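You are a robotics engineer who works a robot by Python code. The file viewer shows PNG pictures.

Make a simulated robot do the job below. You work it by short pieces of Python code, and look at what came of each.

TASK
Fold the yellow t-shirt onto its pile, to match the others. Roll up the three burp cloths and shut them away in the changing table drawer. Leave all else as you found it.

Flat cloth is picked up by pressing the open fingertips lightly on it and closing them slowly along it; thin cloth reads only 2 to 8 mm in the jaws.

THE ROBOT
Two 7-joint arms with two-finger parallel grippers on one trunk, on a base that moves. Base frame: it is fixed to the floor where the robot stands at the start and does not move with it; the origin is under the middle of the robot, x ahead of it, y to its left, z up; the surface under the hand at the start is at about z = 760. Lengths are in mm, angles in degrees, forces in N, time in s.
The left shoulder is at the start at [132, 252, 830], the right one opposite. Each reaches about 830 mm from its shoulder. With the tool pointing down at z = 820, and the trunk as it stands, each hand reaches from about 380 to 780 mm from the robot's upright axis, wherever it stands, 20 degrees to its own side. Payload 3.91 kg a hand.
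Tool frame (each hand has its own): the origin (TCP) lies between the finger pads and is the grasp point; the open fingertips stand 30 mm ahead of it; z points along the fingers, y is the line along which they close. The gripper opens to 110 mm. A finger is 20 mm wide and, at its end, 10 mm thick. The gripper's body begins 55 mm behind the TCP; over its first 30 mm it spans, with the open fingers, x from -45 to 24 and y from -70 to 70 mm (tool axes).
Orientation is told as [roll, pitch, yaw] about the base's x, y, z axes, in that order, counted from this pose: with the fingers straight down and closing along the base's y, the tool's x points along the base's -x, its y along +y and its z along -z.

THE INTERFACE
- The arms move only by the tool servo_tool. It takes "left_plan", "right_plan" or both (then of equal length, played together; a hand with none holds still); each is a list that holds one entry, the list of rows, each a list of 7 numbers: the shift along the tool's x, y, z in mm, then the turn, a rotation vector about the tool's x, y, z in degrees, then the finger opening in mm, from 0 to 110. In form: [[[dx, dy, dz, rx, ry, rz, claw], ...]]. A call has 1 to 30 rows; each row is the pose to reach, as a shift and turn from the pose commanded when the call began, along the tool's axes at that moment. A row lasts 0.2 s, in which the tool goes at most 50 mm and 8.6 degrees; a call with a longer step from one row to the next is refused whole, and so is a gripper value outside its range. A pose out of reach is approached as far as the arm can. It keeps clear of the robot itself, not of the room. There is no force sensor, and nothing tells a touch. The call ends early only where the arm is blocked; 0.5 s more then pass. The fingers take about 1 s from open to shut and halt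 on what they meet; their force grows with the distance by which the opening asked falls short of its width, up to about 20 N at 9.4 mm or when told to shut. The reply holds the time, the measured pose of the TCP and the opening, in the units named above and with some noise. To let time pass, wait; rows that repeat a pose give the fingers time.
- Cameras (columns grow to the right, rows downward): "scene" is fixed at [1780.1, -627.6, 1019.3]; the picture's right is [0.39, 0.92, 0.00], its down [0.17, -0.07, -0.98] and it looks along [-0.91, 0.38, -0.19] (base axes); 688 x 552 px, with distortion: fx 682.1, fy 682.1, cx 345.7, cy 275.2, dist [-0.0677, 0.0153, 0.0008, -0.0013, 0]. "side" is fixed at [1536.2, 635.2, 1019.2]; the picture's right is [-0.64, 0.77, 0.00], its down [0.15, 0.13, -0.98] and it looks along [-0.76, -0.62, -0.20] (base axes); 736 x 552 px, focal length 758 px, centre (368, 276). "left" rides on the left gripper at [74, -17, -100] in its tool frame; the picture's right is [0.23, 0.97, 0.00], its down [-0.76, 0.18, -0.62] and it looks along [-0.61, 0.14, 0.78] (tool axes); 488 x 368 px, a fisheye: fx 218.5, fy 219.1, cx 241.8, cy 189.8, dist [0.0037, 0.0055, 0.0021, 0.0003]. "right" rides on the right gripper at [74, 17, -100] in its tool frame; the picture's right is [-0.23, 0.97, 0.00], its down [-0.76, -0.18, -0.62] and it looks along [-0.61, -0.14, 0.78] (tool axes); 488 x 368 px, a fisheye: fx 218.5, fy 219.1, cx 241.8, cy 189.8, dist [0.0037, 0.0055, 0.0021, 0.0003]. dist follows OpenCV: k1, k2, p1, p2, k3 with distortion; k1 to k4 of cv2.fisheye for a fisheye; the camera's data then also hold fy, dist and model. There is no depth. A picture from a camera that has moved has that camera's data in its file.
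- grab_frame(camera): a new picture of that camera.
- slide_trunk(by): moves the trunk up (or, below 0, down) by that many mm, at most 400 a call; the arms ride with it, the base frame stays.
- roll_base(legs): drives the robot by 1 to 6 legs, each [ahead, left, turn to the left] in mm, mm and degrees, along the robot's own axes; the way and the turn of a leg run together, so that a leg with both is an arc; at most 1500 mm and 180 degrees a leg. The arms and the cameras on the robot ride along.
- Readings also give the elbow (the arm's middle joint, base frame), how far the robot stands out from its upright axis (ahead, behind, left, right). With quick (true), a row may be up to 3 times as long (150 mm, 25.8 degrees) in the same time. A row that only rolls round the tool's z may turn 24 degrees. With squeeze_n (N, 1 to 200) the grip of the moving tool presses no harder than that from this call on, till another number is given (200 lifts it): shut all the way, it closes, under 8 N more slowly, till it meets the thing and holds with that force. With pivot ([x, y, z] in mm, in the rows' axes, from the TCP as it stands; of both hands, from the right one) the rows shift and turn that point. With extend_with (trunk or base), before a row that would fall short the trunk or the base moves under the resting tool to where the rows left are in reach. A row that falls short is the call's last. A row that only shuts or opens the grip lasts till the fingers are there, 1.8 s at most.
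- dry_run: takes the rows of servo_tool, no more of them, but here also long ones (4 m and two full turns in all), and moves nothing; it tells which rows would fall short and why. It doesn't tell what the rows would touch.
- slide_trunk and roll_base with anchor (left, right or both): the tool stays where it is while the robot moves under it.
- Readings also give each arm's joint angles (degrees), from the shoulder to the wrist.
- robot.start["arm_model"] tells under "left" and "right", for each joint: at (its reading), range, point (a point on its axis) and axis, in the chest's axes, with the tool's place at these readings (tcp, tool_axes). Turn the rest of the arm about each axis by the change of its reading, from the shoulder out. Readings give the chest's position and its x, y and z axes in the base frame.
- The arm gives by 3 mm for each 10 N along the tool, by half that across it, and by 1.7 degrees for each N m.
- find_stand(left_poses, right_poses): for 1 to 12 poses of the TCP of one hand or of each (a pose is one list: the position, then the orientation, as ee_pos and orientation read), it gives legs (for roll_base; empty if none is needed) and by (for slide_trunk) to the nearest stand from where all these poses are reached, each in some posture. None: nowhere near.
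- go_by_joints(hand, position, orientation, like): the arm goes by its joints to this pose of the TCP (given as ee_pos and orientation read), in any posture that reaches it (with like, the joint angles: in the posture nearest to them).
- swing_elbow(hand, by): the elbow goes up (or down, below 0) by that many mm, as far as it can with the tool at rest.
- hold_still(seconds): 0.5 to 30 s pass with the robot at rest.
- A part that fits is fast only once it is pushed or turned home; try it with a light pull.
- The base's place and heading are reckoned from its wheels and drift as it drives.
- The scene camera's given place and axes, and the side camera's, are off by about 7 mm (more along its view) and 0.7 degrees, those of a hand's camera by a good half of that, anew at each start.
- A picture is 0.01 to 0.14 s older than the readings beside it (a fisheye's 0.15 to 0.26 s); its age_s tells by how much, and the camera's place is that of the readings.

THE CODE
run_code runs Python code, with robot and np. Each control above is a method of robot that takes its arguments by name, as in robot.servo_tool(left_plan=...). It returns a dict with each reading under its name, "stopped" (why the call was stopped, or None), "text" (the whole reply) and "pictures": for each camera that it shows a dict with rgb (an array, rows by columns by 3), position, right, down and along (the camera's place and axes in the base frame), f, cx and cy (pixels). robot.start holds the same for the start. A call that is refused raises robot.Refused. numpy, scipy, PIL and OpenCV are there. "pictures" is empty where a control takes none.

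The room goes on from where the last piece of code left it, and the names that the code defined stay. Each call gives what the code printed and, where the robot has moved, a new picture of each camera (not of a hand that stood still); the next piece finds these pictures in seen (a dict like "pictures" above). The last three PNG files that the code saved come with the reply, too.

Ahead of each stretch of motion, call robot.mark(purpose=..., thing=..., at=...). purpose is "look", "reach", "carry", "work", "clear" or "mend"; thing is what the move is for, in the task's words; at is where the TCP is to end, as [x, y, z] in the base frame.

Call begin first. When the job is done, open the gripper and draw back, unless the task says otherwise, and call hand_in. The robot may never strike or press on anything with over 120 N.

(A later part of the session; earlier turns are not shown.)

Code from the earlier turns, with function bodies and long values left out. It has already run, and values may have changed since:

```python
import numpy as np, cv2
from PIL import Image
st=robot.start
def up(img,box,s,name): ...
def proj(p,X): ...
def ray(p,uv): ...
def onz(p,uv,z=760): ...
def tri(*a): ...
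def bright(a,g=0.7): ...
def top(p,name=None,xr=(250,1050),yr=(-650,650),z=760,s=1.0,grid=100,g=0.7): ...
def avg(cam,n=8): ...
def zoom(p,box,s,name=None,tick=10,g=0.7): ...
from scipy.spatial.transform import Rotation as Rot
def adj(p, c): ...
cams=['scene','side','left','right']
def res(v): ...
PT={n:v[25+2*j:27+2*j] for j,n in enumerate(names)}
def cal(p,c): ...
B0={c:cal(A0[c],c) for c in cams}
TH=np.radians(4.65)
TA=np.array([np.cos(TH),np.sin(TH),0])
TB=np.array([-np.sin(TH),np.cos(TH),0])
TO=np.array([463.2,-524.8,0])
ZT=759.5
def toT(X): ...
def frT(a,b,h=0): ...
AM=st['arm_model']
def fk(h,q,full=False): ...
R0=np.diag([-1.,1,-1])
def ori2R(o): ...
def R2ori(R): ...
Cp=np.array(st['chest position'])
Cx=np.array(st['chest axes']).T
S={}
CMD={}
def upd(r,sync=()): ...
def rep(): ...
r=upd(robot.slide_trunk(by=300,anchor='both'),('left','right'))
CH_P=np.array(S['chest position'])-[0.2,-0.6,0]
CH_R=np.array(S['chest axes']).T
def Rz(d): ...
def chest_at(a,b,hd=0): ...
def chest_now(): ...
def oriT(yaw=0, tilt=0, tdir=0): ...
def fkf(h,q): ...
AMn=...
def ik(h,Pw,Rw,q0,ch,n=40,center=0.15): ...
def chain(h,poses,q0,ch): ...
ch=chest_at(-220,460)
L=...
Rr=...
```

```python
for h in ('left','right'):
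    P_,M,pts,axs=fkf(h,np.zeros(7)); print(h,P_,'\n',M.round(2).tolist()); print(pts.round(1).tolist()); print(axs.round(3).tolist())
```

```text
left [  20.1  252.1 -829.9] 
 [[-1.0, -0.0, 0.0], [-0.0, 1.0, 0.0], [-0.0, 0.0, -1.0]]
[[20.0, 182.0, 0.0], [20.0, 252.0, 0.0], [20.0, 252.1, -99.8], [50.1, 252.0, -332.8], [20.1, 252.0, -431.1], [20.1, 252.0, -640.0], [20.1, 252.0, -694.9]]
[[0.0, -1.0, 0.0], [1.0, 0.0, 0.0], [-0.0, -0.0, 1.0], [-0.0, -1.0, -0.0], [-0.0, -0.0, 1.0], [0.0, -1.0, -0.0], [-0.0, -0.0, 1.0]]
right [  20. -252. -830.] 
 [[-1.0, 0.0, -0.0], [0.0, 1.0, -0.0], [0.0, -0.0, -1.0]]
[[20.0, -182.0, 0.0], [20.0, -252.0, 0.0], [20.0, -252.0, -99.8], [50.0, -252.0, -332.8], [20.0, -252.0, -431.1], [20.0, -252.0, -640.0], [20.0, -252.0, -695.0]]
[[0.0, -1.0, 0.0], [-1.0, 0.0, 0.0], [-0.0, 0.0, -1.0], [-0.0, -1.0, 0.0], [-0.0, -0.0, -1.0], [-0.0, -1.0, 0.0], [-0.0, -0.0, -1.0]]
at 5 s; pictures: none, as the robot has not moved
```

```python
RG=AMn['left']['rg']
def Ry(d): c,s_=np.cos(d),np.sin(d); return np.array([[c,0,s_],[0,1,0],[-s_,0,c]])
def allik(h,Pw,Rw,ch,n=72):
    sg=1 if h=='left' else -1
    p=ch[1].T@(Pw-ch[0]); R=ch[1].T@Rw; W=p-190*R[:,2]-[20,sg*252,0]; D=np.linalg.norm(W)
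    u=np.array([30,0,-333.]); f=np.array([-30,0,-307.]); lu,lf=np.linalg.norm(u),np.linalg.norm(f)
    c=(D*D-lu*lu-lf*lf)/(2*lu*lf)
    if abs(c)>1: return np.zeros((0,7)),np.zeros((0,3))
    q4=np.arccos(c)+np.arctan(30/333)+np.arctan(30/307)
    w0=u+Ry(-q4)@f; w0/=np.linalg.norm(w0); Wn=W/D
    ax=np.cross(w0,Wn); Ra=Rot.from_rotvec(ax/np.linalg.norm(ax)*np.arccos(np.clip(w0@Wn,-1,1))).as_matrix()
    Rs=Rot.from_rotvec(np.outer(np.linspace(0,2*np.pi,n,endpoint=False),Wn)).as_matrix()@Ra
    e1=Rot.from_matrix(Rs).as_euler('YXZ',degrees=True); e1=e1*[-1,sg,sg]
    Rw_=np.transpose(Rs@Ry(-q4),(0,2,1))@(R@R0); e2=Rot.from_matrix(Rw_).as_euler('ZYZ',degrees=True)*[sg,-1,sg]
    el=ch[0]+(Rs@u+[20,sg*252,0])@ch[1].T; Q=[];E=[]
    wrap=lambda x:(x+180)%360-180
    for s1 in (e1,wrap(e1*[1,-1,1]+[180,180,180])):
        for s2 in (e2,wrap(e2*[1,-1,1]+[180,0,180])):
            Q.append(np.c_[s1,np.full(n,np.degrees(q4)),s2]); E.append(el)
    return np.vstack(Q),np.vstack(E)
def marg(Q): return np.minimum(Q-RG[:,0],RG[:,1]-Q).min(1)
def best(h,pose,o,ch,branch=None,pr=True):
    Q,E=allik(h,frT(*pose),oriT(*o) if not isinstance(o,np.ndarray) else o,ch); out=[]
    if len(Q)==0:
        if pr: print(h[0],pose,o,'too far')
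        return None
    m=marg(Q)
    for nm,sel in (('w+',(Q[:,5]>0)&(Q[:,1]<90)),('w-',(Q[:,5]<0)&(Q[:,1]<90)),('Fw+',(Q[:,5]>0)&(Q[:,1]>=90)),('Fw-',(Q[:,5]<0)&(Q[:,1]>=90))):
        if sel.any() and (branch is None or nm in branch):
            i=np.where(sel)[0][m[sel].argmax()]
            if m[i]>-5: out.append((nm,round(m[i]),Q[i].round().astype(int).tolist(),toT(E[i]).round().astype(int).tolist()))
    if pr: print(h[0],pose,o if not isinstance(o,np.ndarray) else '',*out,sep=' | ')
    return out
Q,E=allik('right',np.array(S['right_ee_pos']),ori2R(S['right_orientation']),chest_now(),360); i=np.abs(Q-S['right_joint angles']).sum(1).argmin(); print(Q[i],E[i],S['right_joint angles'])
ch=chest_at(-220,460)
for p_,o in L: best('left',p_,o,ch,('w+','w-'))
for p_,o in Rr: best('right',p_,o,ch,('w+','w-'))
```

```text
[-13.8 136.   29.7 109.1 118.1 -62.2  39.5] [ 246.  -473.8 1309.4] [-13.6, 136.1, 29.5, 108.9, 118.4, -62.2, 39.3]
l | (186, 620, 30) | (-90,) | ('w+', 14, [72, 38, -66, 117, -124, 99, 158], [50, 895, 188]) | ('w-', 27, [87, 41, -84, 117, 64, -88, -15], [80, 908, 246])
l | (90, 620, 370) | (-90,) | ('w+', 1, [123, 38, -56, 131, -60, 114, -169], [119, 895, 423]) | ('w-', 13, [139, 43, -74, 131, 123, -102, 4], [84, 918, 482])
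l | (360, 620, 35) | (-90,) | ('w+', 32, [100, 26, -89, 74, -103, 80, 140], [142, 830, 286]) | ('w-', 42, [109, 25, -105, 74, 88, -71, -39], [154, 825, 328])
l | (50, 540, 30) | (-90,) | ('w+', 11, [94, 27, -104, 133, -121, 87, -161], [127, 837, 251]) | ('w-', 11, [74, 28, -85, 133, 51, -103, 8], [71, 844, 171])
l | (200, 540, 170) | (-90,) | ('w+', 8, [156, 10, -139, 115, -59, 44, 164], [113, 747, 572]) | ('w-', 29, [119, 28, -95, 115, 90, -85, -4], [151, 843, 385])
l (340, 260, 30) (0,) too far
l (340, 260, 30) (180,) too far
l | (340, 640, 40) | (180,) | ('w+', 42, [108, 31, -102, 82, -96, 73, 53], [140, 856, 324]) | ('w-', 42, [108, 31, -102, 82, 84, -73, -127], [140, 856, 324])
r | (186, 262, 30) | (90,) | ('w+', 17, [72, 44, -65, 118, -122, 96, 155], [34, -6, 203]) | ('w-', 26, [117, 43, -121, 118, 75, -63, -11], [106, 1, 364])
r | (90, 262, 370) | (90,) | ('w+', 3, [167, 51, -105, 133, -51, 88, 167], [-1, -32, 551]) | ('w-', 11, [153, 52, -89, 133, 126, -96, -7], [28, -36, 512])
r | (360, 262, 35) | (90,) | ('w+', 35, [101, 31, -92, 76, -101, 78, 137], [134, 64, 296]) | ('w-', 44, [108, 30, -103, 76, 87, -71, -42], [142, 67, 325])
r | (140, 262, 30) | (90,) | ('w+', 14, [61, 45, -58, 127, -126, 101, 157], [0, -10, 177]) | ('w-', 17, [122, 42, -128, 127, 70, -60, -1], [106, 1, 380])
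r | (210, 260, 30) | (0,) | ('w+', 31, [113, 43, -114, 113, -104, 67, -106], [104, 0, 346]) | ('w-', 31, [113, 43, -114, 113, 76, -67, 74], [104, 0, 346])
r | (210, 640, 40) | (0,) | ('w+', 4, [94, -19, -88, 59, -113, 87, -101], [124, 345, 259]) | ('w-', 4, [94, -19, -88, 59, 67, -87, 79], [124, 345, 259])
at 5 s; pictures: none, as the robot has not moved
```

```python
from scipy.interpolate import PchipInterpolator, CubicHermiteSpline
def track(h,wps):
    # wps: (row index, T-position or None, orientation (tuple for oriT / matrix) or None, opening or None)
    P0,Rc,g0=CMD[h]; ts=[0]; Ps=[P0]; Rs=[Rc]; G=[g0]
    for t,p,o,g in wps:
        ts.append(t); Ps.append(Ps[-1] if p is None else frT(*p)); Rs.append(Rs[-1] if o is None else (o if isinstance(o,np.ndarray) else oriT(*o))); G.append(G[-1] if g is None else g)
    ts=np.array(ts,float); Ps=np.array(Ps); tt=np.arange(1,int(ts[-1])+1)
    def sm(Y,e=0.5):
        d=PchipInterpolator(ts,Y).derivative()(ts) if len(ts)>2 else np.repeat(((Y[1]-Y[0])/ts[1])[None],2,0)
        d[0]=e*(Y[1]-Y[0])/(ts[1]-ts[0]); d[-1]=e*0.6*(Y[-1]-Y[-2])/(ts[-1]-ts[-2]); return CubicHermiteSpline(ts,Y,d)(tt)
    Pi=sm(Ps); Gi=np.interp(tt,ts,G)
    ang=np.r_[0,np.cumsum([np.linalg.norm(Rot.from_matrix(Rs[i].T@Rs[i+1]).as_rotvec())+1e-7 for i in range(len(Rs)-1)])]
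    ai=sm(ang[:,None],0.8)[:,0]; Ri=[]
    for a in ai:
        i=min(max(np.searchsorted(ang,a)-1,0),len(Rs)-2); f=np.clip((a-ang[i])/(ang[i+1]-ang[i]),0,1)
        Ri.append(Rs[i]@Rot.from_rotvec(f*Rot.from_matrix(Rs[i].T@Rs[i+1]).as_rotvec()).as_matrix())
    return list(zip(Pi,Ri,Gi))
def rows(h,tr):
    P0,Rc,_=CMD[h]
    return [[*map(float,Rc.T@(p-P0)),*map(float,np.degrees(Rot.from_matrix(Rc.T@R).as_rotvec())),float(np.clip(g,0,110))] for p,R,g in tr]
LAST={}
def play(T,dry=False,**kw):
    n=max(len(t) for t in T.values())
    for h in T: T[h]=T[h]+[T[h][-1]]*(n-len(T[h]))
    if dry:
        idx=np.unique(np.linspace(0,n-1,min(n,30)).round().astype(int))
        for h in T:
            pp=np.array([CMD[h][0]]+[x[0] for x in T[h]]); RR=[CMD[h][1]]+[x[1] for x in T[h]]
            print(h,'rows',n,'max step %.1f mm %.1f deg'%(np.linalg.norm(np.diff(pp,axis=0),axis=1).max(),max(np.degrees(Rot.from_matrix(RR[i].T@RR[i+1]).magnitude()) for i in range(n))))
        r=robot.dry_run(**{h+'_plan':[rows(h,[T[h][i] for i in idx])] for h in T}); print(r['text']); return r
    k=int(np.ceil(n/30)); cuts=np.linspace(0,n,k+1).round().astype(int)
    for i0,i1 in zip(cuts[:-1],cuts[1:]):
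        r=upd(robot.servo_tool(**{h+'_plan':[rows(h,T[h][i0:i1])] for h in T},**kw)); LAST.update(r['pictures'])
        for h in T: CMD[h]=list(T[h][i1-1])
        bad=[h for h in T if np.linalg.norm(CMD[h][0]-S[h+'_ee_pos'])>12]
        if r['stopped'] or bad:
            print('!!',r['text']); upd(r,tuple(T)); raise RuntimeError('stopped')
    return r
def mv(left=None,right=None,dry=False,**kw):
    return play({h:track(h,w) for h,w in(('left',left),('right',right)) if w},dry,**kw)
def base_T():
    x,y,hd=S['robot x, y, heading']; return np.r_[toT([x,y])[:2],hd-4.65]
def leg_to(a,b,hd):
    # one leg (an arc if it turns) to this stand in the table frame
    x,y,h0=S['robot x, y, heading']; d=Rz(-h0)@(frT(a,b)-[x,y,0]); t=(hd+4.65-h0+180)%360-180
    return [float(d[0]),float(d[1]),float(t)]
ch=chest_at(-290,440)
for p_,o in [((186,606,30),(90,)),((35,606,355),(90,)),((360,606,35),(90,)),((45,540,30),(90,))]: best('left',p_,o,ch,('w+',))
for p_,o in [((186,263,110),(90,)),((35,263,355),(90,)),((360,263,35),(90,))]: best('right',p_,o,ch,('w-',))
lg=leg_to(-290,440,0); print(lg)
robot.mark(purpose='reach',thing='yellow t-shirt',at=frT(186,606,30).tolist())
r=upd(robot.roll_base(legs=[lg]),('left','right')); rep(); print(base_T())
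```

```text
l | (186, 606, 30) | (90,) | ('w+', 42, [105, 37, -102, 102, -103, 73, -22], [51, 867, 315])
l | (35, 606, 355) | (90,) | ('w+', 13, [137, 45, -76, 131, -60, 101, 1], [12, 905, 473])
l | (360, 606, 35) | (90,) | ('w+', 37, [104, 14, -93, 46, -95, 76, -57], [94, 744, 300])
l | (45, 540, 30) | (90,) | ('w+', 19, [80, 33, -83, 125, -123, 96, -1], [13, 846, 203])
r | (186, 263, 110) | (90,) | ('w-', 36, [121, 39, -109, 108, 88, -74, -22], [50, 0, 387])
r | (35, 263, 355) | (90,) | ('w-', 13, [152, 48, -93, 131, 123, -92, -6], [-24, -39, 517])
r | (360, 263, 35) | (90,) | ('w-', 38, [104, 15, -94, 47, 86, -76, -57], [94, 128, 301])
[137.90240697129406, -109.64022858035155, 4.449999999999989]
left T [207.2 509.8 175.3] cmd [207.2 509.8 175.3] ori [0.0, -0.1, 4.1] open 109.8 q [119, 24, -95, 98, -88, 86, -106] elb [ 96. 800. 388.]
right T [186.  122.6 230. ] cmd [186.  122.6 230. ] ori [0.0, 0.0, 4.0] open 109.9 q [-14, 136, 30, 109, 118, -62, 39] elb [-50. -30. 551.]
t 7.3 stopped None base [137.8, -106.5, 4.0] chest [185.2, -103.8, 1145.3] trunk [-400.0, 115.0] out [539.0, 291.0, 420.0, 553.0]
[-290.4  443.3   -0.7]
at 7 s; pictures: scene, right, left, side
```

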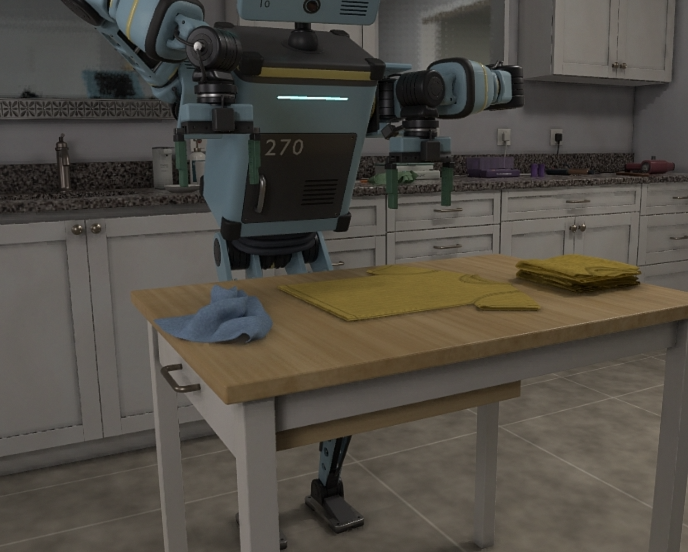

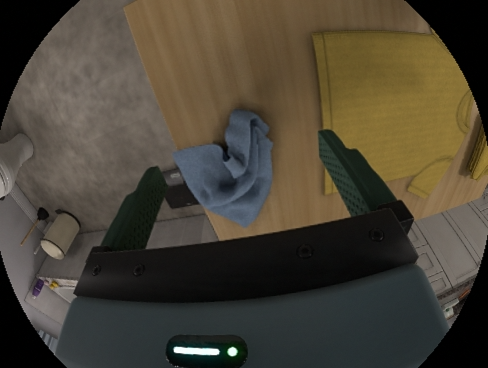

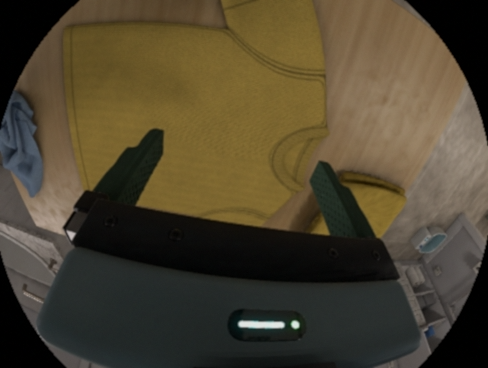

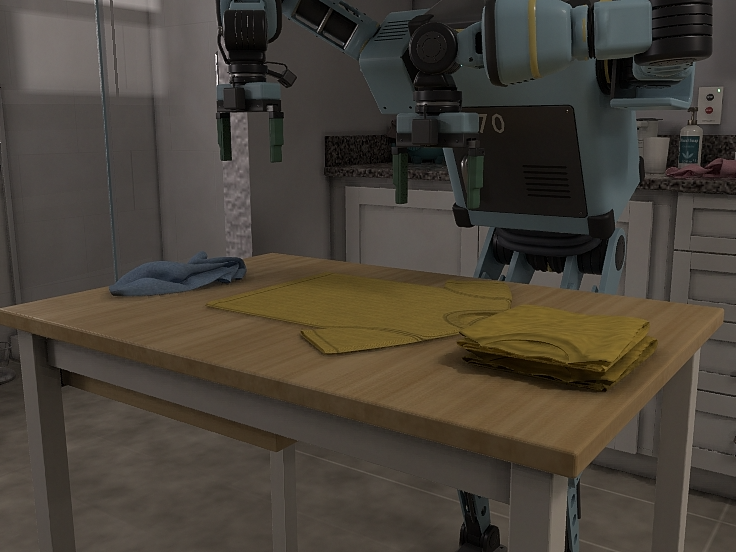

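```python
def topT(p,name=None,ar=(-20,620),br=(-20,900),h=4,s=1.4,grid=50,g=0.7,marks=()):
    As=ar[1]-(np.arange(int((ar[1]-ar[0])*s))+.5)/s; Bs=br[1]-(np.arange(int((br[1]-br[0])*s))+.5)/s
    A,B=np.meshgrid(As,Bs,indexing='ij'); X=TO+A[...,None]*TA+B[...,None]*TB+[0,0,ZT+h]
    uv=proj(p,X).astype(np.float32); im=bright(cv2.remap(p['rgb'],uv[...,0],uv[...,1],cv2.INTER_CUBIC),g).copy(); ov=im.copy()
    if grid:
        for x in range(int(np.ceil(ar[0]/grid))*grid,int(ar[1])+1,grid):
            r=int((ar[1]-x)*s); cv2.line(ov,(0,r),(im.shape[1],r),(255,255,255),1)
            for o in(im,ov): cv2.putText(o,str(x),(2,r-2),0,0.42,(255,0,0),1)
        for y in range(int(np.ceil(br[0]/grid))*grid,int(br[1])+1,grid):
            c=int((br[1]-y)*s); cv2.line(ov,(c,0),(c,im.shape[0]),(255,255,255),1)
            for o in(im,ov): cv2.putText(o,str(y),(c+2,12),0,0.42,(255,0,0),1)
    im=(0.72*im+0.28*ov).astype(np.uint8)
    for a,b in marks: cv2.circle(im,(int((br[1]-b)*s),int((ar[1]-a)*s)),3,(255,0,0),-1)
    if name: Image.fromarray(im).save(name)
    return im
def pic(c,n=1): return cal(avg(c,n),c)
B1={c:pic(c,3) for c in cams}
topT(B1['left'],'a.png',marks=[(186,606),(186,263)]); topT(B1['right'],'b.png',marks=[(186,606),(186,263)])
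zoom(B1['side'],(600,90,736,220),8,'c.png')
```

```text
at 7 s; pictures: a.png, b.png, c.png
```

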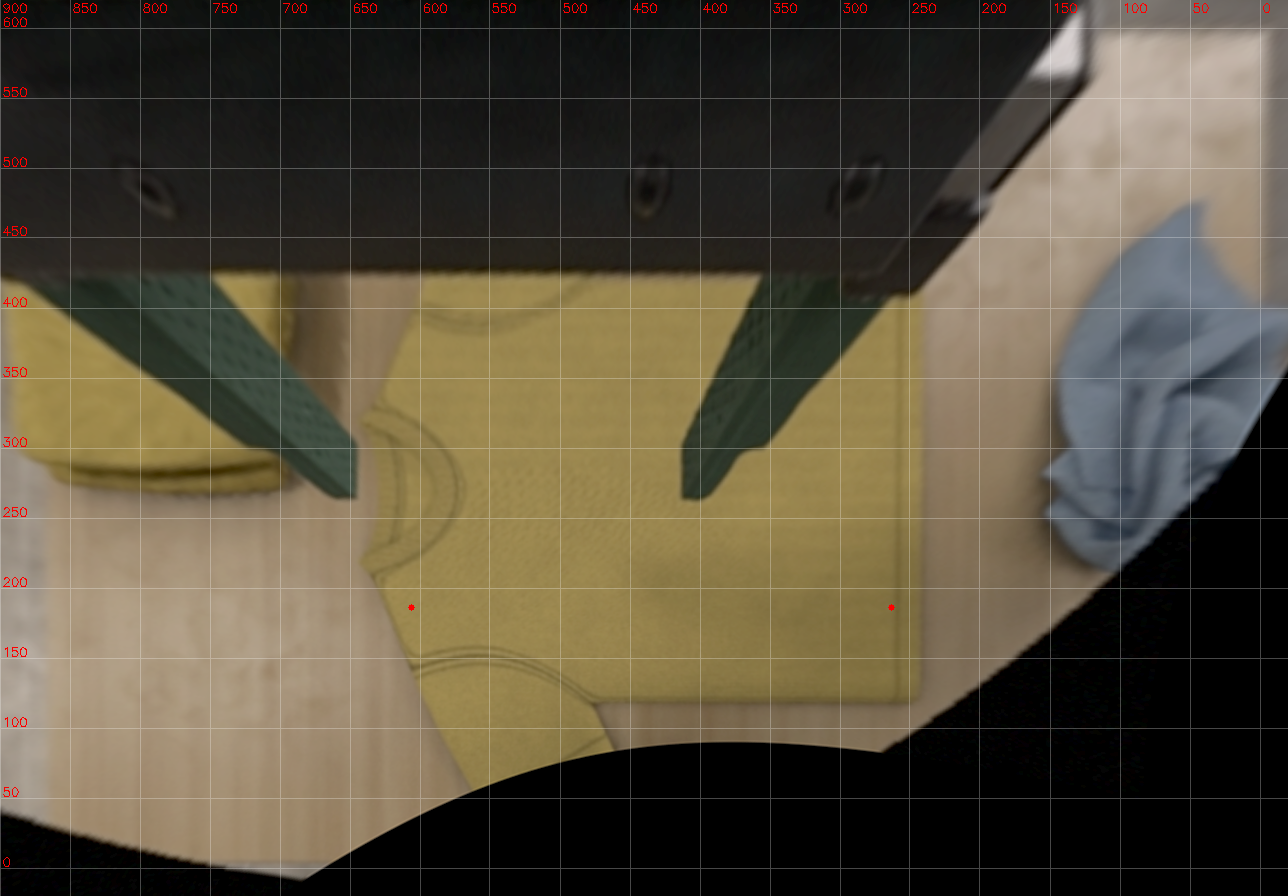

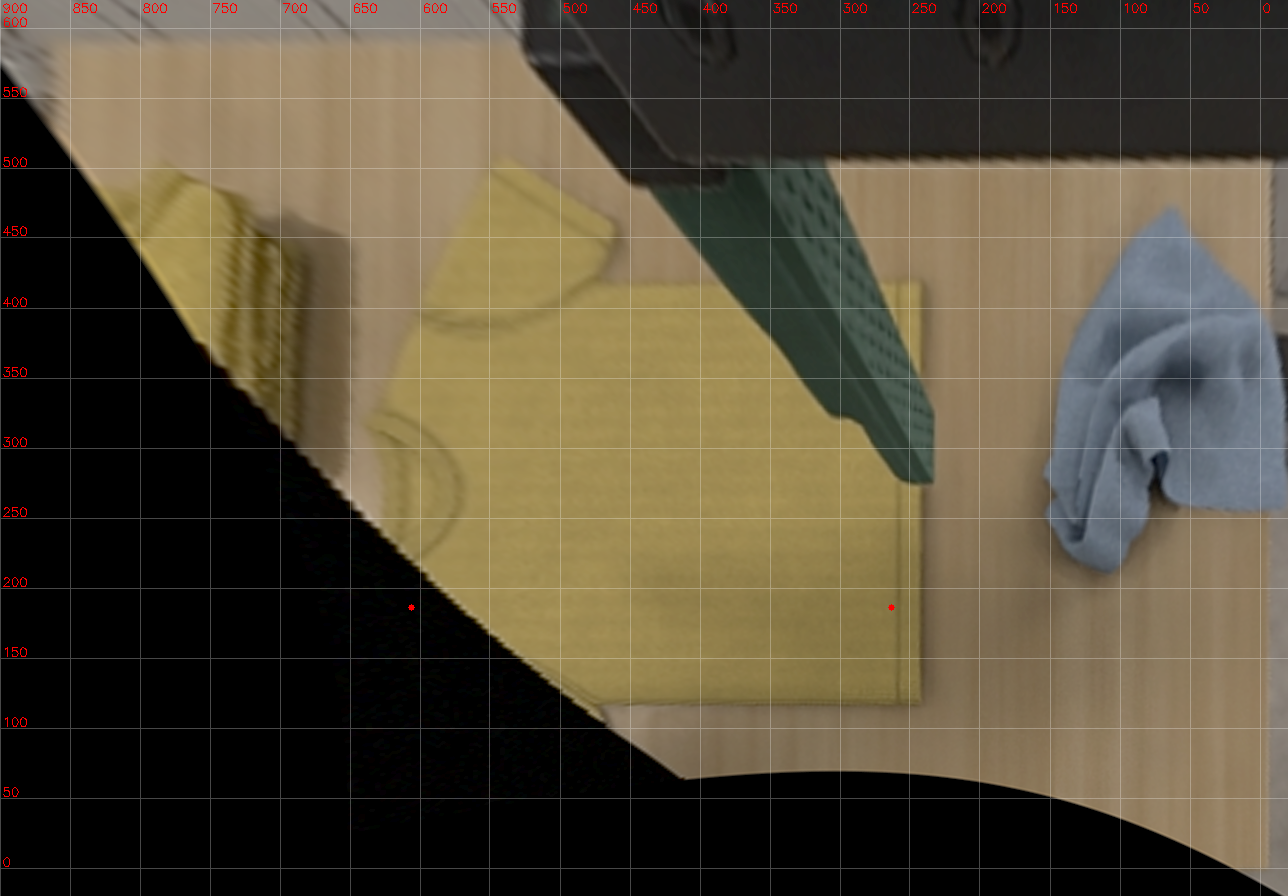

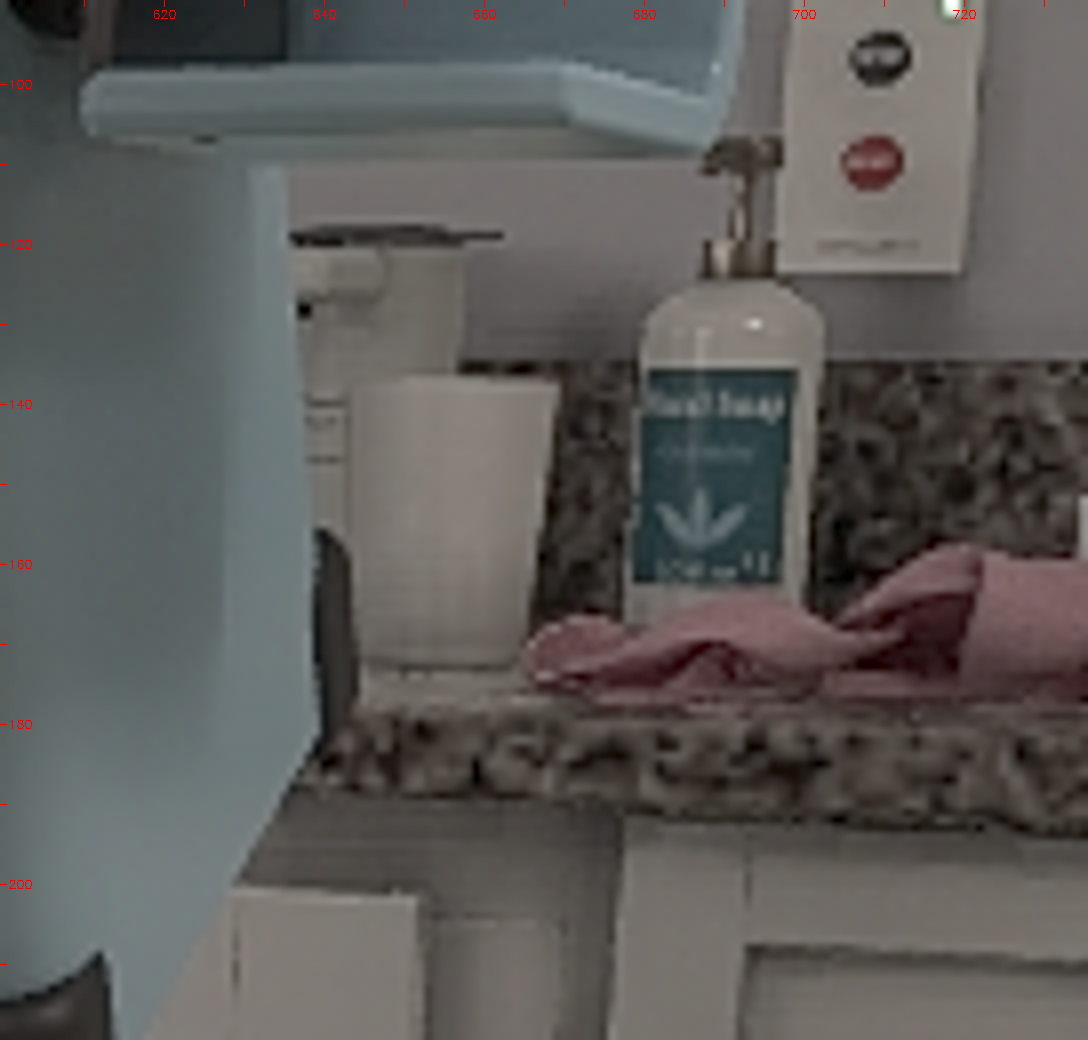

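```python
def gj(h,p,o,like=None):
    R=o if isinstance(o,np.ndarray) else oriT(*o)
    kw=dict(hand=h,position=frT(*p).tolist(),orientation=R2ori(R).tolist())
    if like is not None: kw['like']=[float(x) for x in like]
    r=upd(robot.go_by_joints(**kw),(h,)); return r
robot.mark(purpose='reach',thing='yellow t-shirt',at=frT(185,258,30).tolist())
r=gj('right',(185,258,130),(90,),[121,39,-109,108,88,-74,-22]); print(r['text']); rep()
```

```text
time: 13.0
left_ee_pos: [628.7, -0.3, 935.1]
left_orientation: [0.0, -0.1, 4.1]
left_opening: 109.8
left_joint angles: [119.4, 23.6, -94.7, 97.8, -88.3, 86.0, -105.8]
left_elbow: [496.0, 279.1, 1144.2]
right_ee_pos: [626.1, -253.0, 889.3]
right_orientation: [-0.2, -0.1, 94.8]
right_opening: 109.9
right_joint angles: [120.7, 41.1, -104.4, 109.3, 88.6, -77.7, -22.7]
right_elbow: [506.8, -530.0, 1143.2]
trunk travel left (down, up): [-400.0, 115.0]
robot x, y, heading: [138.0, -106.6, 4.0]
stands out: [545.0, 292.0, 420.0, 519.0]
chest position: [186.7, -102.6, 1144.8]
chest axes: [[0.889, 0.0627, -0.4536], [-0.0703, 0.9975, 0.0], [0.4525, 0.0319, 0.8912]]
left T [207.5 509.4 175.6] cmd [207.2 509.8 175.3] ori [0.0, -0.1, 4.1] open 109.8 q [119, 24, -95, 98, -88, 86, -106] elb [ 98. 799. 385.]
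right T [184.4 257.7 129.8] cmd [184.4 257.7 129.8] ori [-0.2, -0.1, 94.8] open 109.9 q [121, 41, -104, 109, 89, -78, -23] elb [ 43.  -9. 384.]
t 13.0 stopped None base [138.0, -106.6, 4.0] chest [186.7, -102.6, 1144.8] trunk [-400.0, 115.0] out [545.0, 292.0, 420.0, 519.0]
at 13 s; pictures: scene, right, side
```

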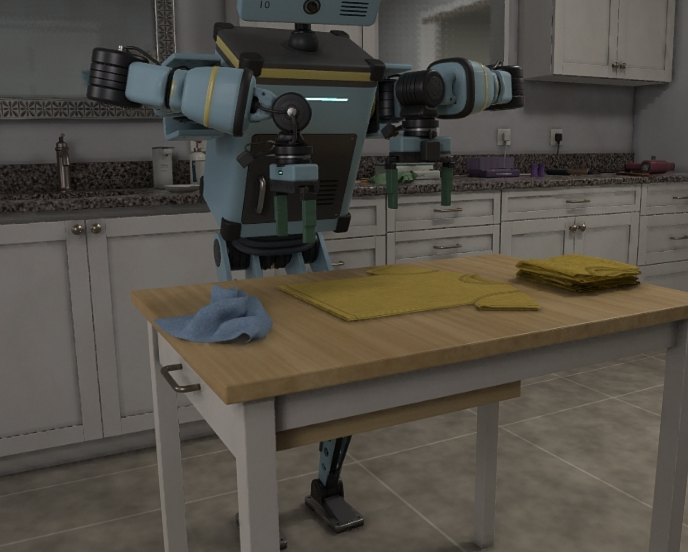

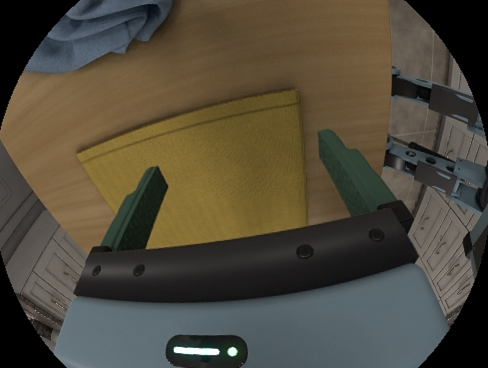

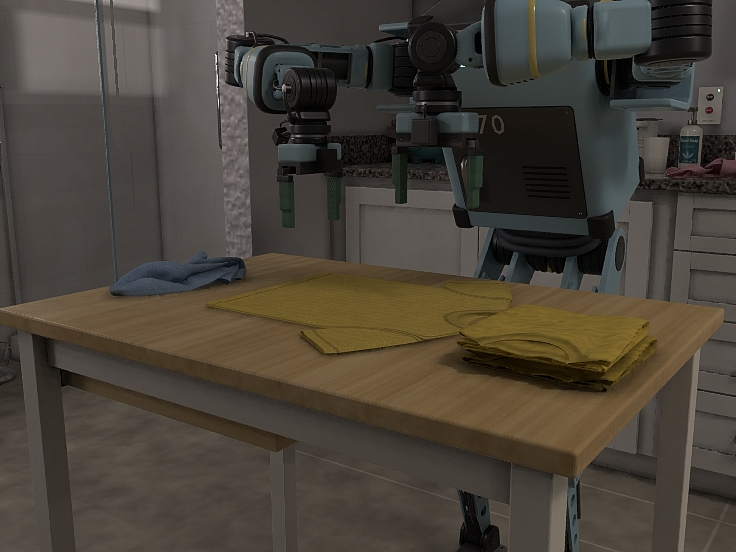

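```python
print(toT(onz(cal(seen['right'],'right'),(299,89),ZT+4)),toT(onz(cal(seen['right'],'right'),(77,154),ZT+4)))
Lw=[(11,(185,602,62),(90,),44),(15,(185,603,30.5),None,44)]
Rw=[(11,(185,258,62),(90,),44),(15,(185,258,30.5),None,44)]
mv(Lw,Rw,dry=True)
robot.mark(purpose='reach',thing='yellow t-shirt',at=frT(185,603,30).tolist())
mv(Lw,Rw); rep()
```

```text
[119.8 244.4   4. ] [421.4 245.2   4. ]
left rows 15 max step 16.8 mm 11.0 deg
right rows 15 max step 9.6 mm 0.0 deg
every row is in reach
Traceback (most recent call last):
  File "code16", line 7, in <module>
    mv(Lw,Rw); rep()
    ~~^^^^^^^
  File "code13", line 41, in mv
    return play({h:track(h,w) for h,w in(('left',left),('right',right)) if w},dry,**kw)
  File "code13", line 34, in play
    r=upd(robot.servo_tool(**{h+'_plan':[rows(h,T[h][i0:i1])] for h in T},**kw)); LAST.update(r['pictures'])
          ~~~~~~~~~~~~~~~~^^^^^^^^^^^^^^^^^^^^^^^^^^^^^^^^^^^^^^^^^^^^^^^^^^^^^
Refused: row 2 steps farther than a row can; nothing moved
at 13 s; pictures: scene, side
```

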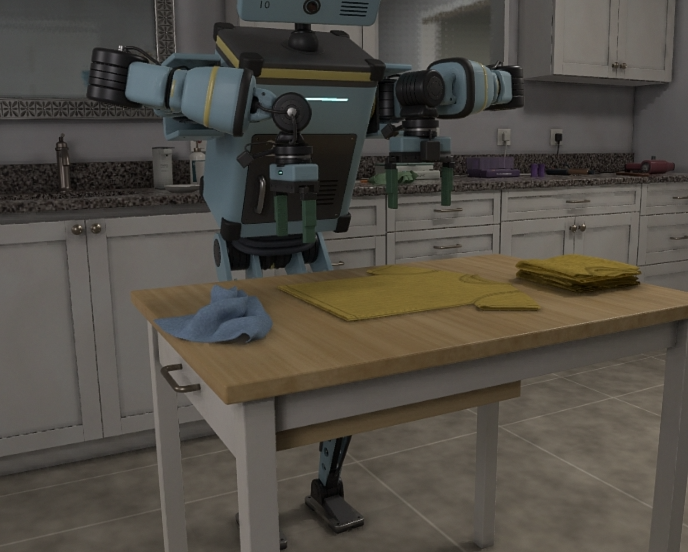

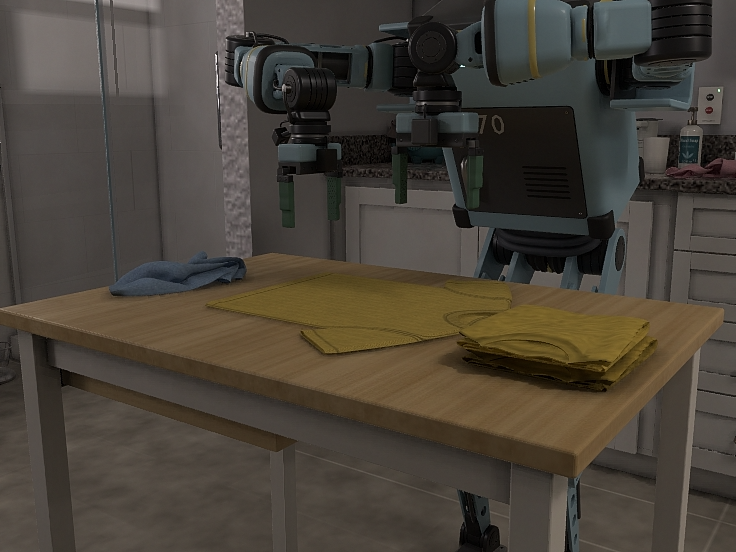

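```python
def steps(h,tr):
    pp=np.array([CMD[h][0]]+[x[0] for x in tr]); RR=[CMD[h][1]]+[x[1] for x in tr]
    return np.linalg.norm(np.diff(pp,axis=0),axis=1),np.array([np.degrees(Rot.from_matrix(RR[i].T@RR[i+1]).magnitude()) for i in range(len(tr))])
def retime(T,vmax=46,wmax=8.2):
    n=max(len(t) for t in T.values())
    for h in T: T[h]=T[h]+[T[h][-1]]*(n-len(T[h]))
    need=np.ones(n)
    for h in T:
        d,a=steps(h,T[h]); need=np.maximum(need,np.maximum(d/vmax,a/wmax))
    if need.max()<=1: return T
    c=np.r_[0,np.cumsum(need)]; m=int(np.ceil(c[-1])); u=np.interp(np.arange(1,m+1)*c[-1]/m,c,np.arange(n+1)); O={}
    for h in T:
        A=[tuple(CMD[h])]+T[h]; O[h]=[]
        for x in u:
            i=min(int(x),n-1); f=x-i; a,b=A[i],A[i+1]
            O[h].append((a[0]+(b[0]-a[0])*f,a[1]@Rot.from_rotvec(f*Rot.from_matrix(a[1].T@b[1]).as_rotvec()).as_matrix(),a[2]+(b[2]-a[2])*f))
    return O
def mv(left=None,right=None,dry=False,**kw):
    return play(retime({h:track(h,w) for h,w in(('left',left),('right',right)) if w}),dry,**kw)
Lw=[(10,(186,602,62),(90,),44),(14,(186,603,30.5),None,44)]
Rw=[(10,(186,259,62),(90,),44),(14,(186,259,30.5),None,44)]
robot.mark(purpose='reach',thing='yellow t-shirt',at=frT(186,603,30).tolist())
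mv(Lw,Rw); rep()
```

```text
left T [185.4 602.6  33.1] cmd [186.  603.   30.5] ori [-0.1, 0.1, 94.6] open 44.5 q [105, 37, -102, 103, -104, 74, -20] elb [ 56. 868. 314.]
right T [185.6 259.4  32.4] cmd [186.  259.   30.5] ori [0.1, 0.3, 94.3] open 44.2 q [110, 38, -108, 102, 79, -70, -23] elb [ 46.  10. 334.]
t 16.9 stopped None base [138.0, -106.6, 4.0] chest [185.6, -103.1, 1147.3] trunk [-400.0, 115.0] out [533.0, 291.0, 498.0, 506.0]
at 17 s; pictures: scene, right, left, side
```

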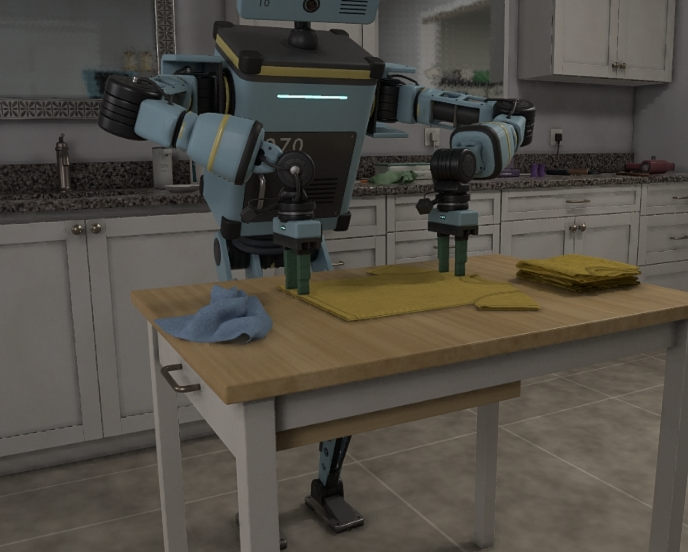

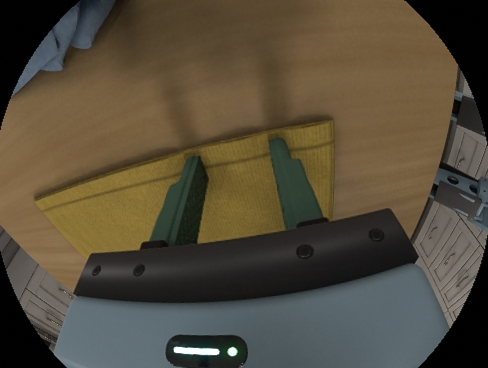

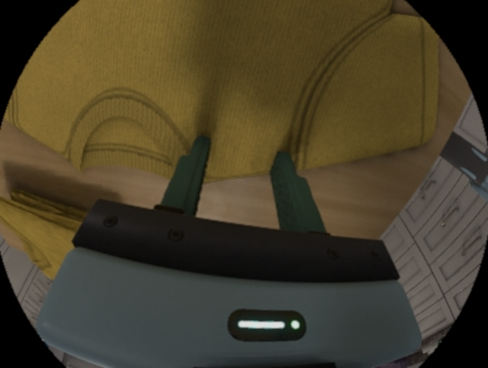

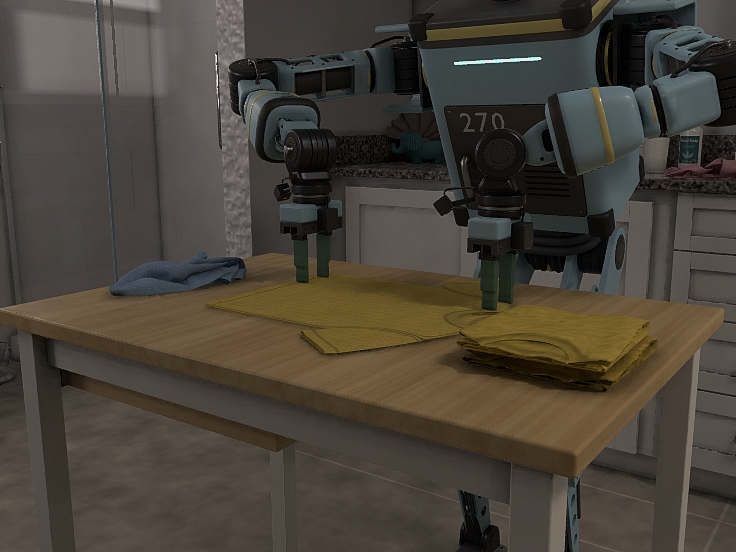

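```python
robot.mark(purpose='reach',thing='yellow t-shirt',at=frT(186,603,30).tolist())
w=[(9,None,None,0),(10,None,None,0)]
mv(w,w); rep()
a=zoom(LAST['right'],(140,90,360,250),4,tick=0); b=zoom(LAST['left'],(130,90,350,250),4,tick=0); Image.fromarray(np.hstack([a,b])).save('a.png')
```

```text
left T [185.1 602.4  33.3] cmd [186.  603.   30.5] ori [0.1, -0.3, 94.6] open 5.1 q [105, 37, -102, 103, -104, 74, -20] elb [ 58. 866. 316.]
right T [186.1 260.4  33.2] cmd [186.  259.   30.5] ori [0.0, 0.3, 94.5] open 4.0 q [109, 38, -108, 102, 79, -70, -23] elb [ 46.  10. 334.]
t 31.1 stopped None base [138.0, -106.6, 4.0] chest [185.5, -103.0, 1147.2] trunk [-400.0, 115.0] out [533.0, 291.0, 497.0, 505.0]
Traceback (most recent call last):
  File "code18", line 5, in <module>
    a=zoom(LAST['right'],(140,90,360,250),4,tick=0); b=zoom(LAST['left'],(130,90,350,250),4,tick=0); Image.fromarray(np.hstack([a,b])).save('a.png')
           ~~~~^^^^^^^^^
KeyError: 'right'
at 31 s; pictures: scene, right, left, side
```

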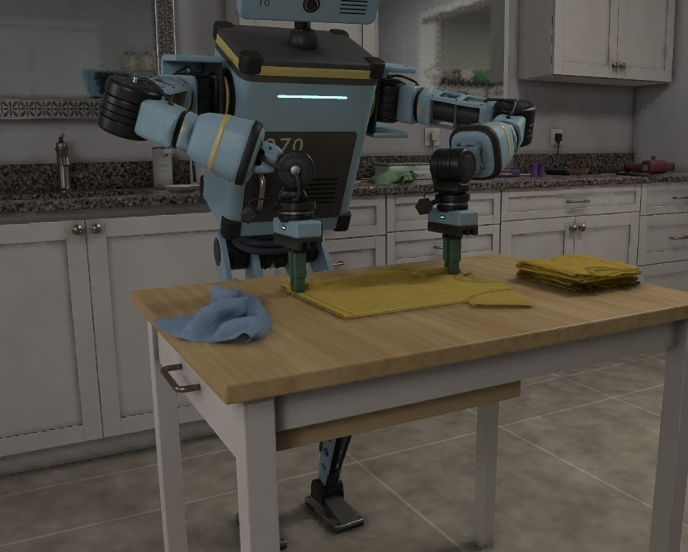

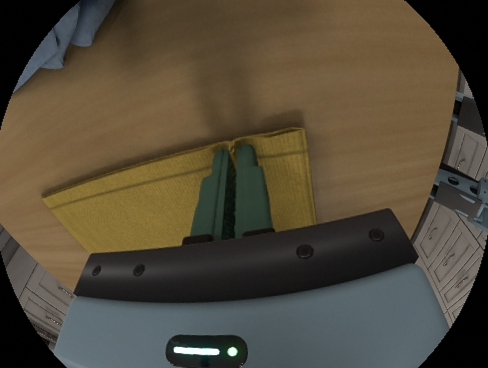

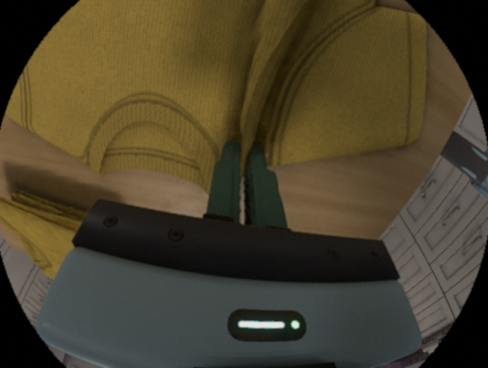

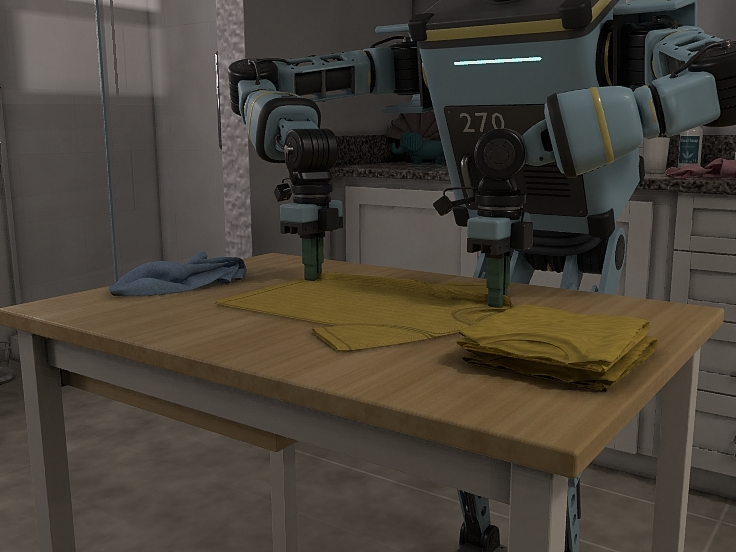

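```python
a=zoom(pic('right',3),(180,105,320,205),8,tick=0); b=zoom(pic('left',2),(170,100,310,200),8,tick=0); Image.fromarray(np.vstack([a,b])).save('a.png')
```

```text
at 31 s; pictures: a.png
```

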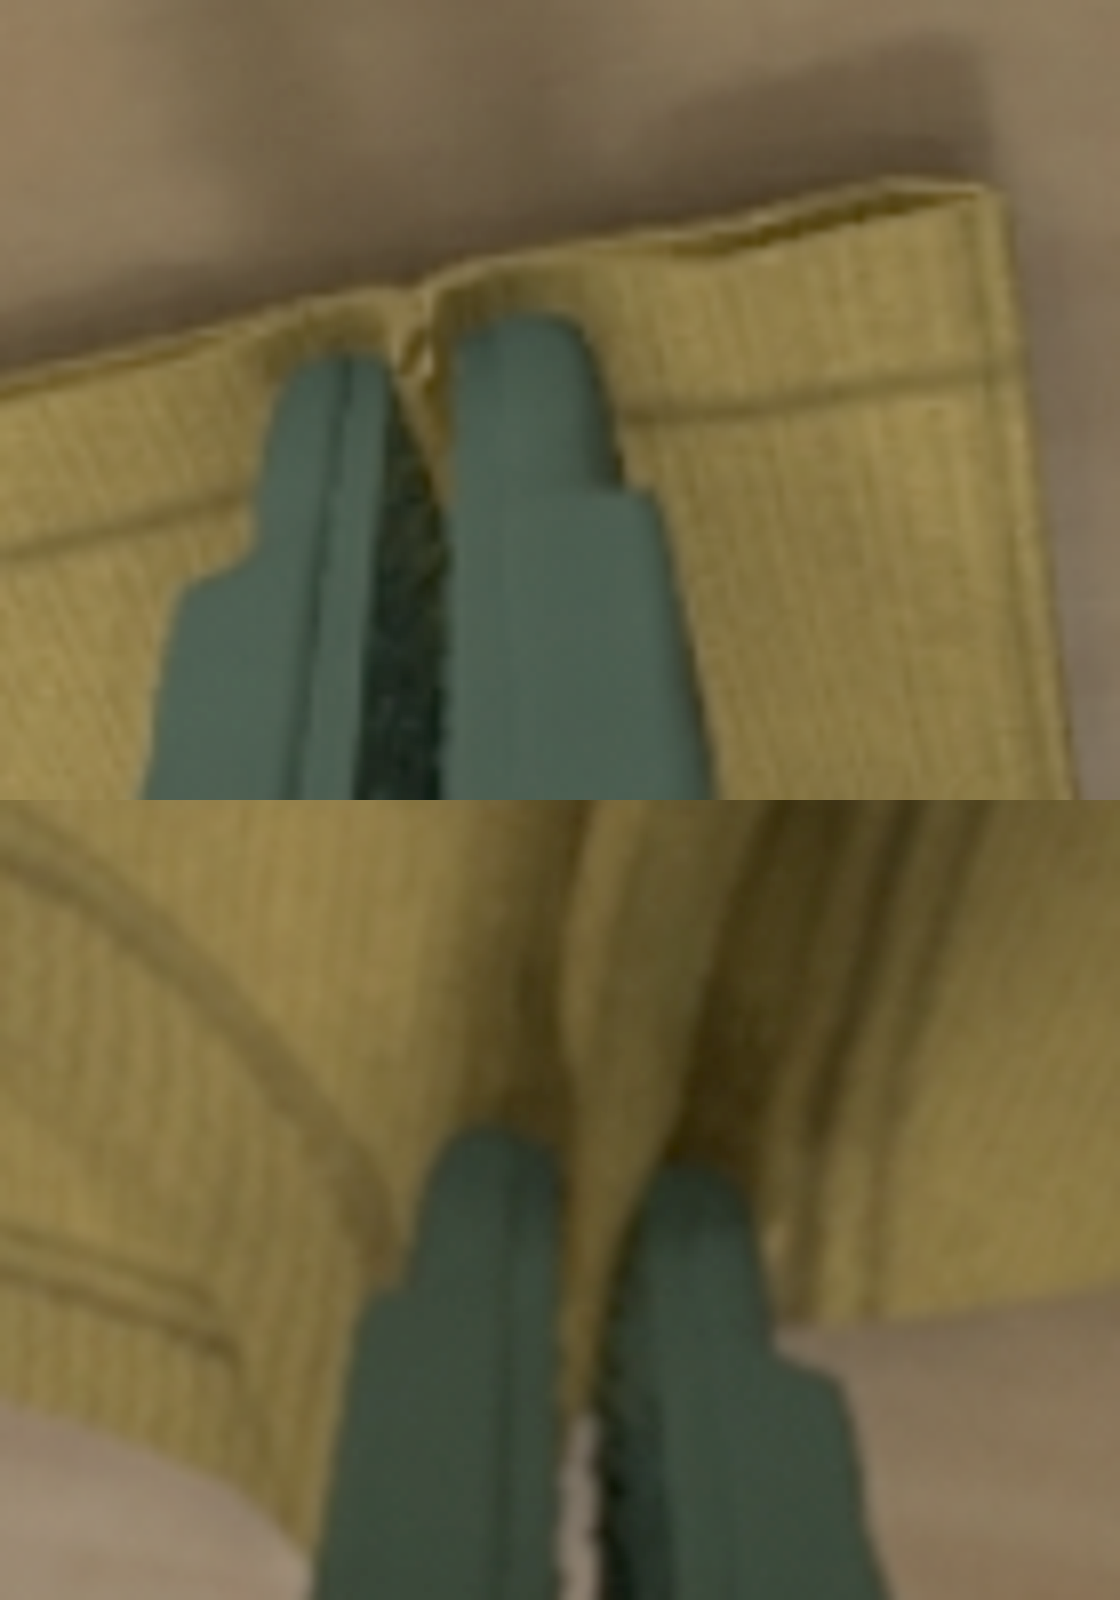

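```python
robot.mark(purpose='work',thing='yellow t-shirt',at=frT(35,605,355).tolist())
mv([(3,(184,604,60),None,0),(8,(150,605,150),None,0)],[(3,(184,258,60),None,0),(8,(150,257,150),None,0)]); rep()
```

```text
left T [151.9 603.5 151.1] cmd [150. 605. 150.] ori [0.2, -0.3, 94.6] open 5.1 q [116, 42, -96, 117, -94, 84, -14] elb [ 48. 891. 374.]
right T [149.9 258.  151.3] cmd [150. 257. 150.] ori [0.1, 0.3, 94.3] open 4.0 q [122, 44, -103, 117, 89, -80, -18] elb [ 34. -21. 396.]
t 33.2 stopped None base [138.0, -106.6, 4.0] chest [184.8, -102.8, 1149.4] trunk [-400.0, 115.0] out [496.0, 290.0, 518.0, 530.0]
at 33 s; pictures: scene, right, left, side
```

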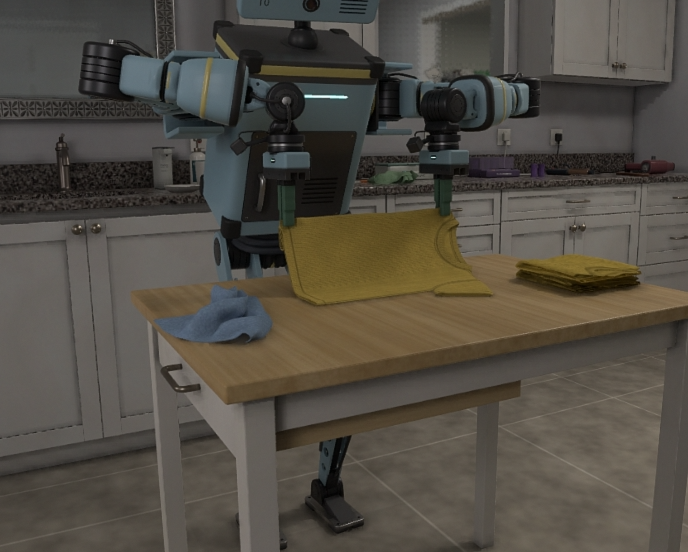

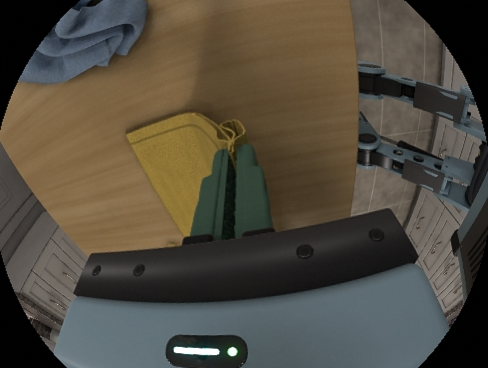

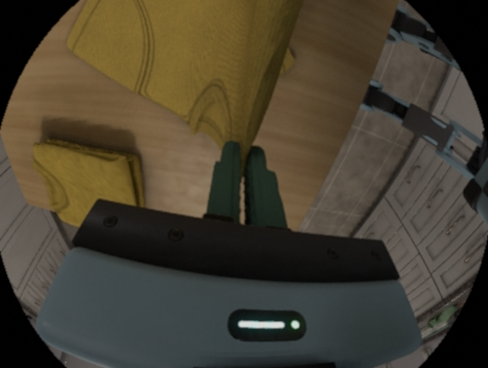

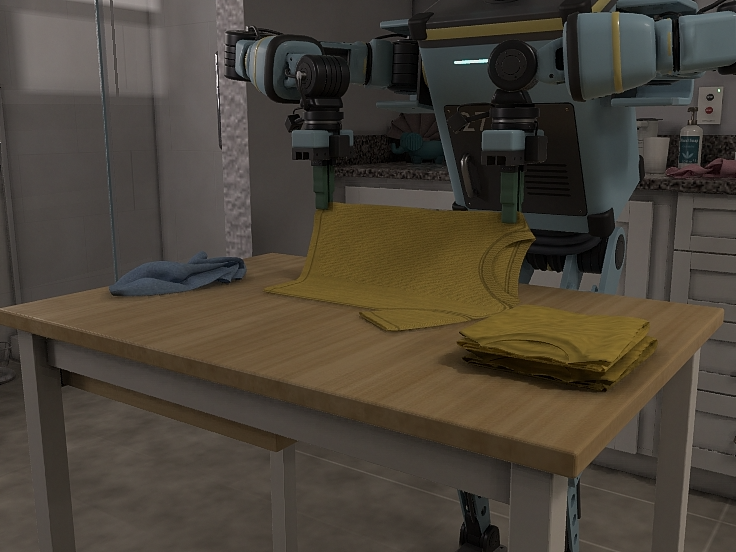

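```python
robot.mark(purpose='work',thing='yellow t-shirt',at=frT(40,605,355).tolist())
mv([(6,(80,605,280),None,0),(12,(40,605,358),None,0)],[(6,(80,257,280),None,0),(12,(40,257,358),None,0)]); rep()
```

```text
left T [ 39.9 603.3 358.9] cmd [ 40. 605. 358.] ori [0.2, -0.4, 94.6] open 5.1 q [140, 44, -79, 130, -59, 100, 0] elb [ 17. 904. 485.]
right T [ 41.4 258.1 359.5] cmd [ 40. 257. 358.] ori [0.1, 0.3, 94.4] open 4.0 q [146, 48, -86, 130, 122, -97, -6] elb [-17. -36. 500.]
t 35.9 stopped None base [138.0, -106.6, 4.0] chest [186.6, -102.4, 1144.7] trunk [-400.0, 115.0] out [389.0, 291.0, 532.0, 546.0]
at 36 s; pictures: scene, right, left, side
```

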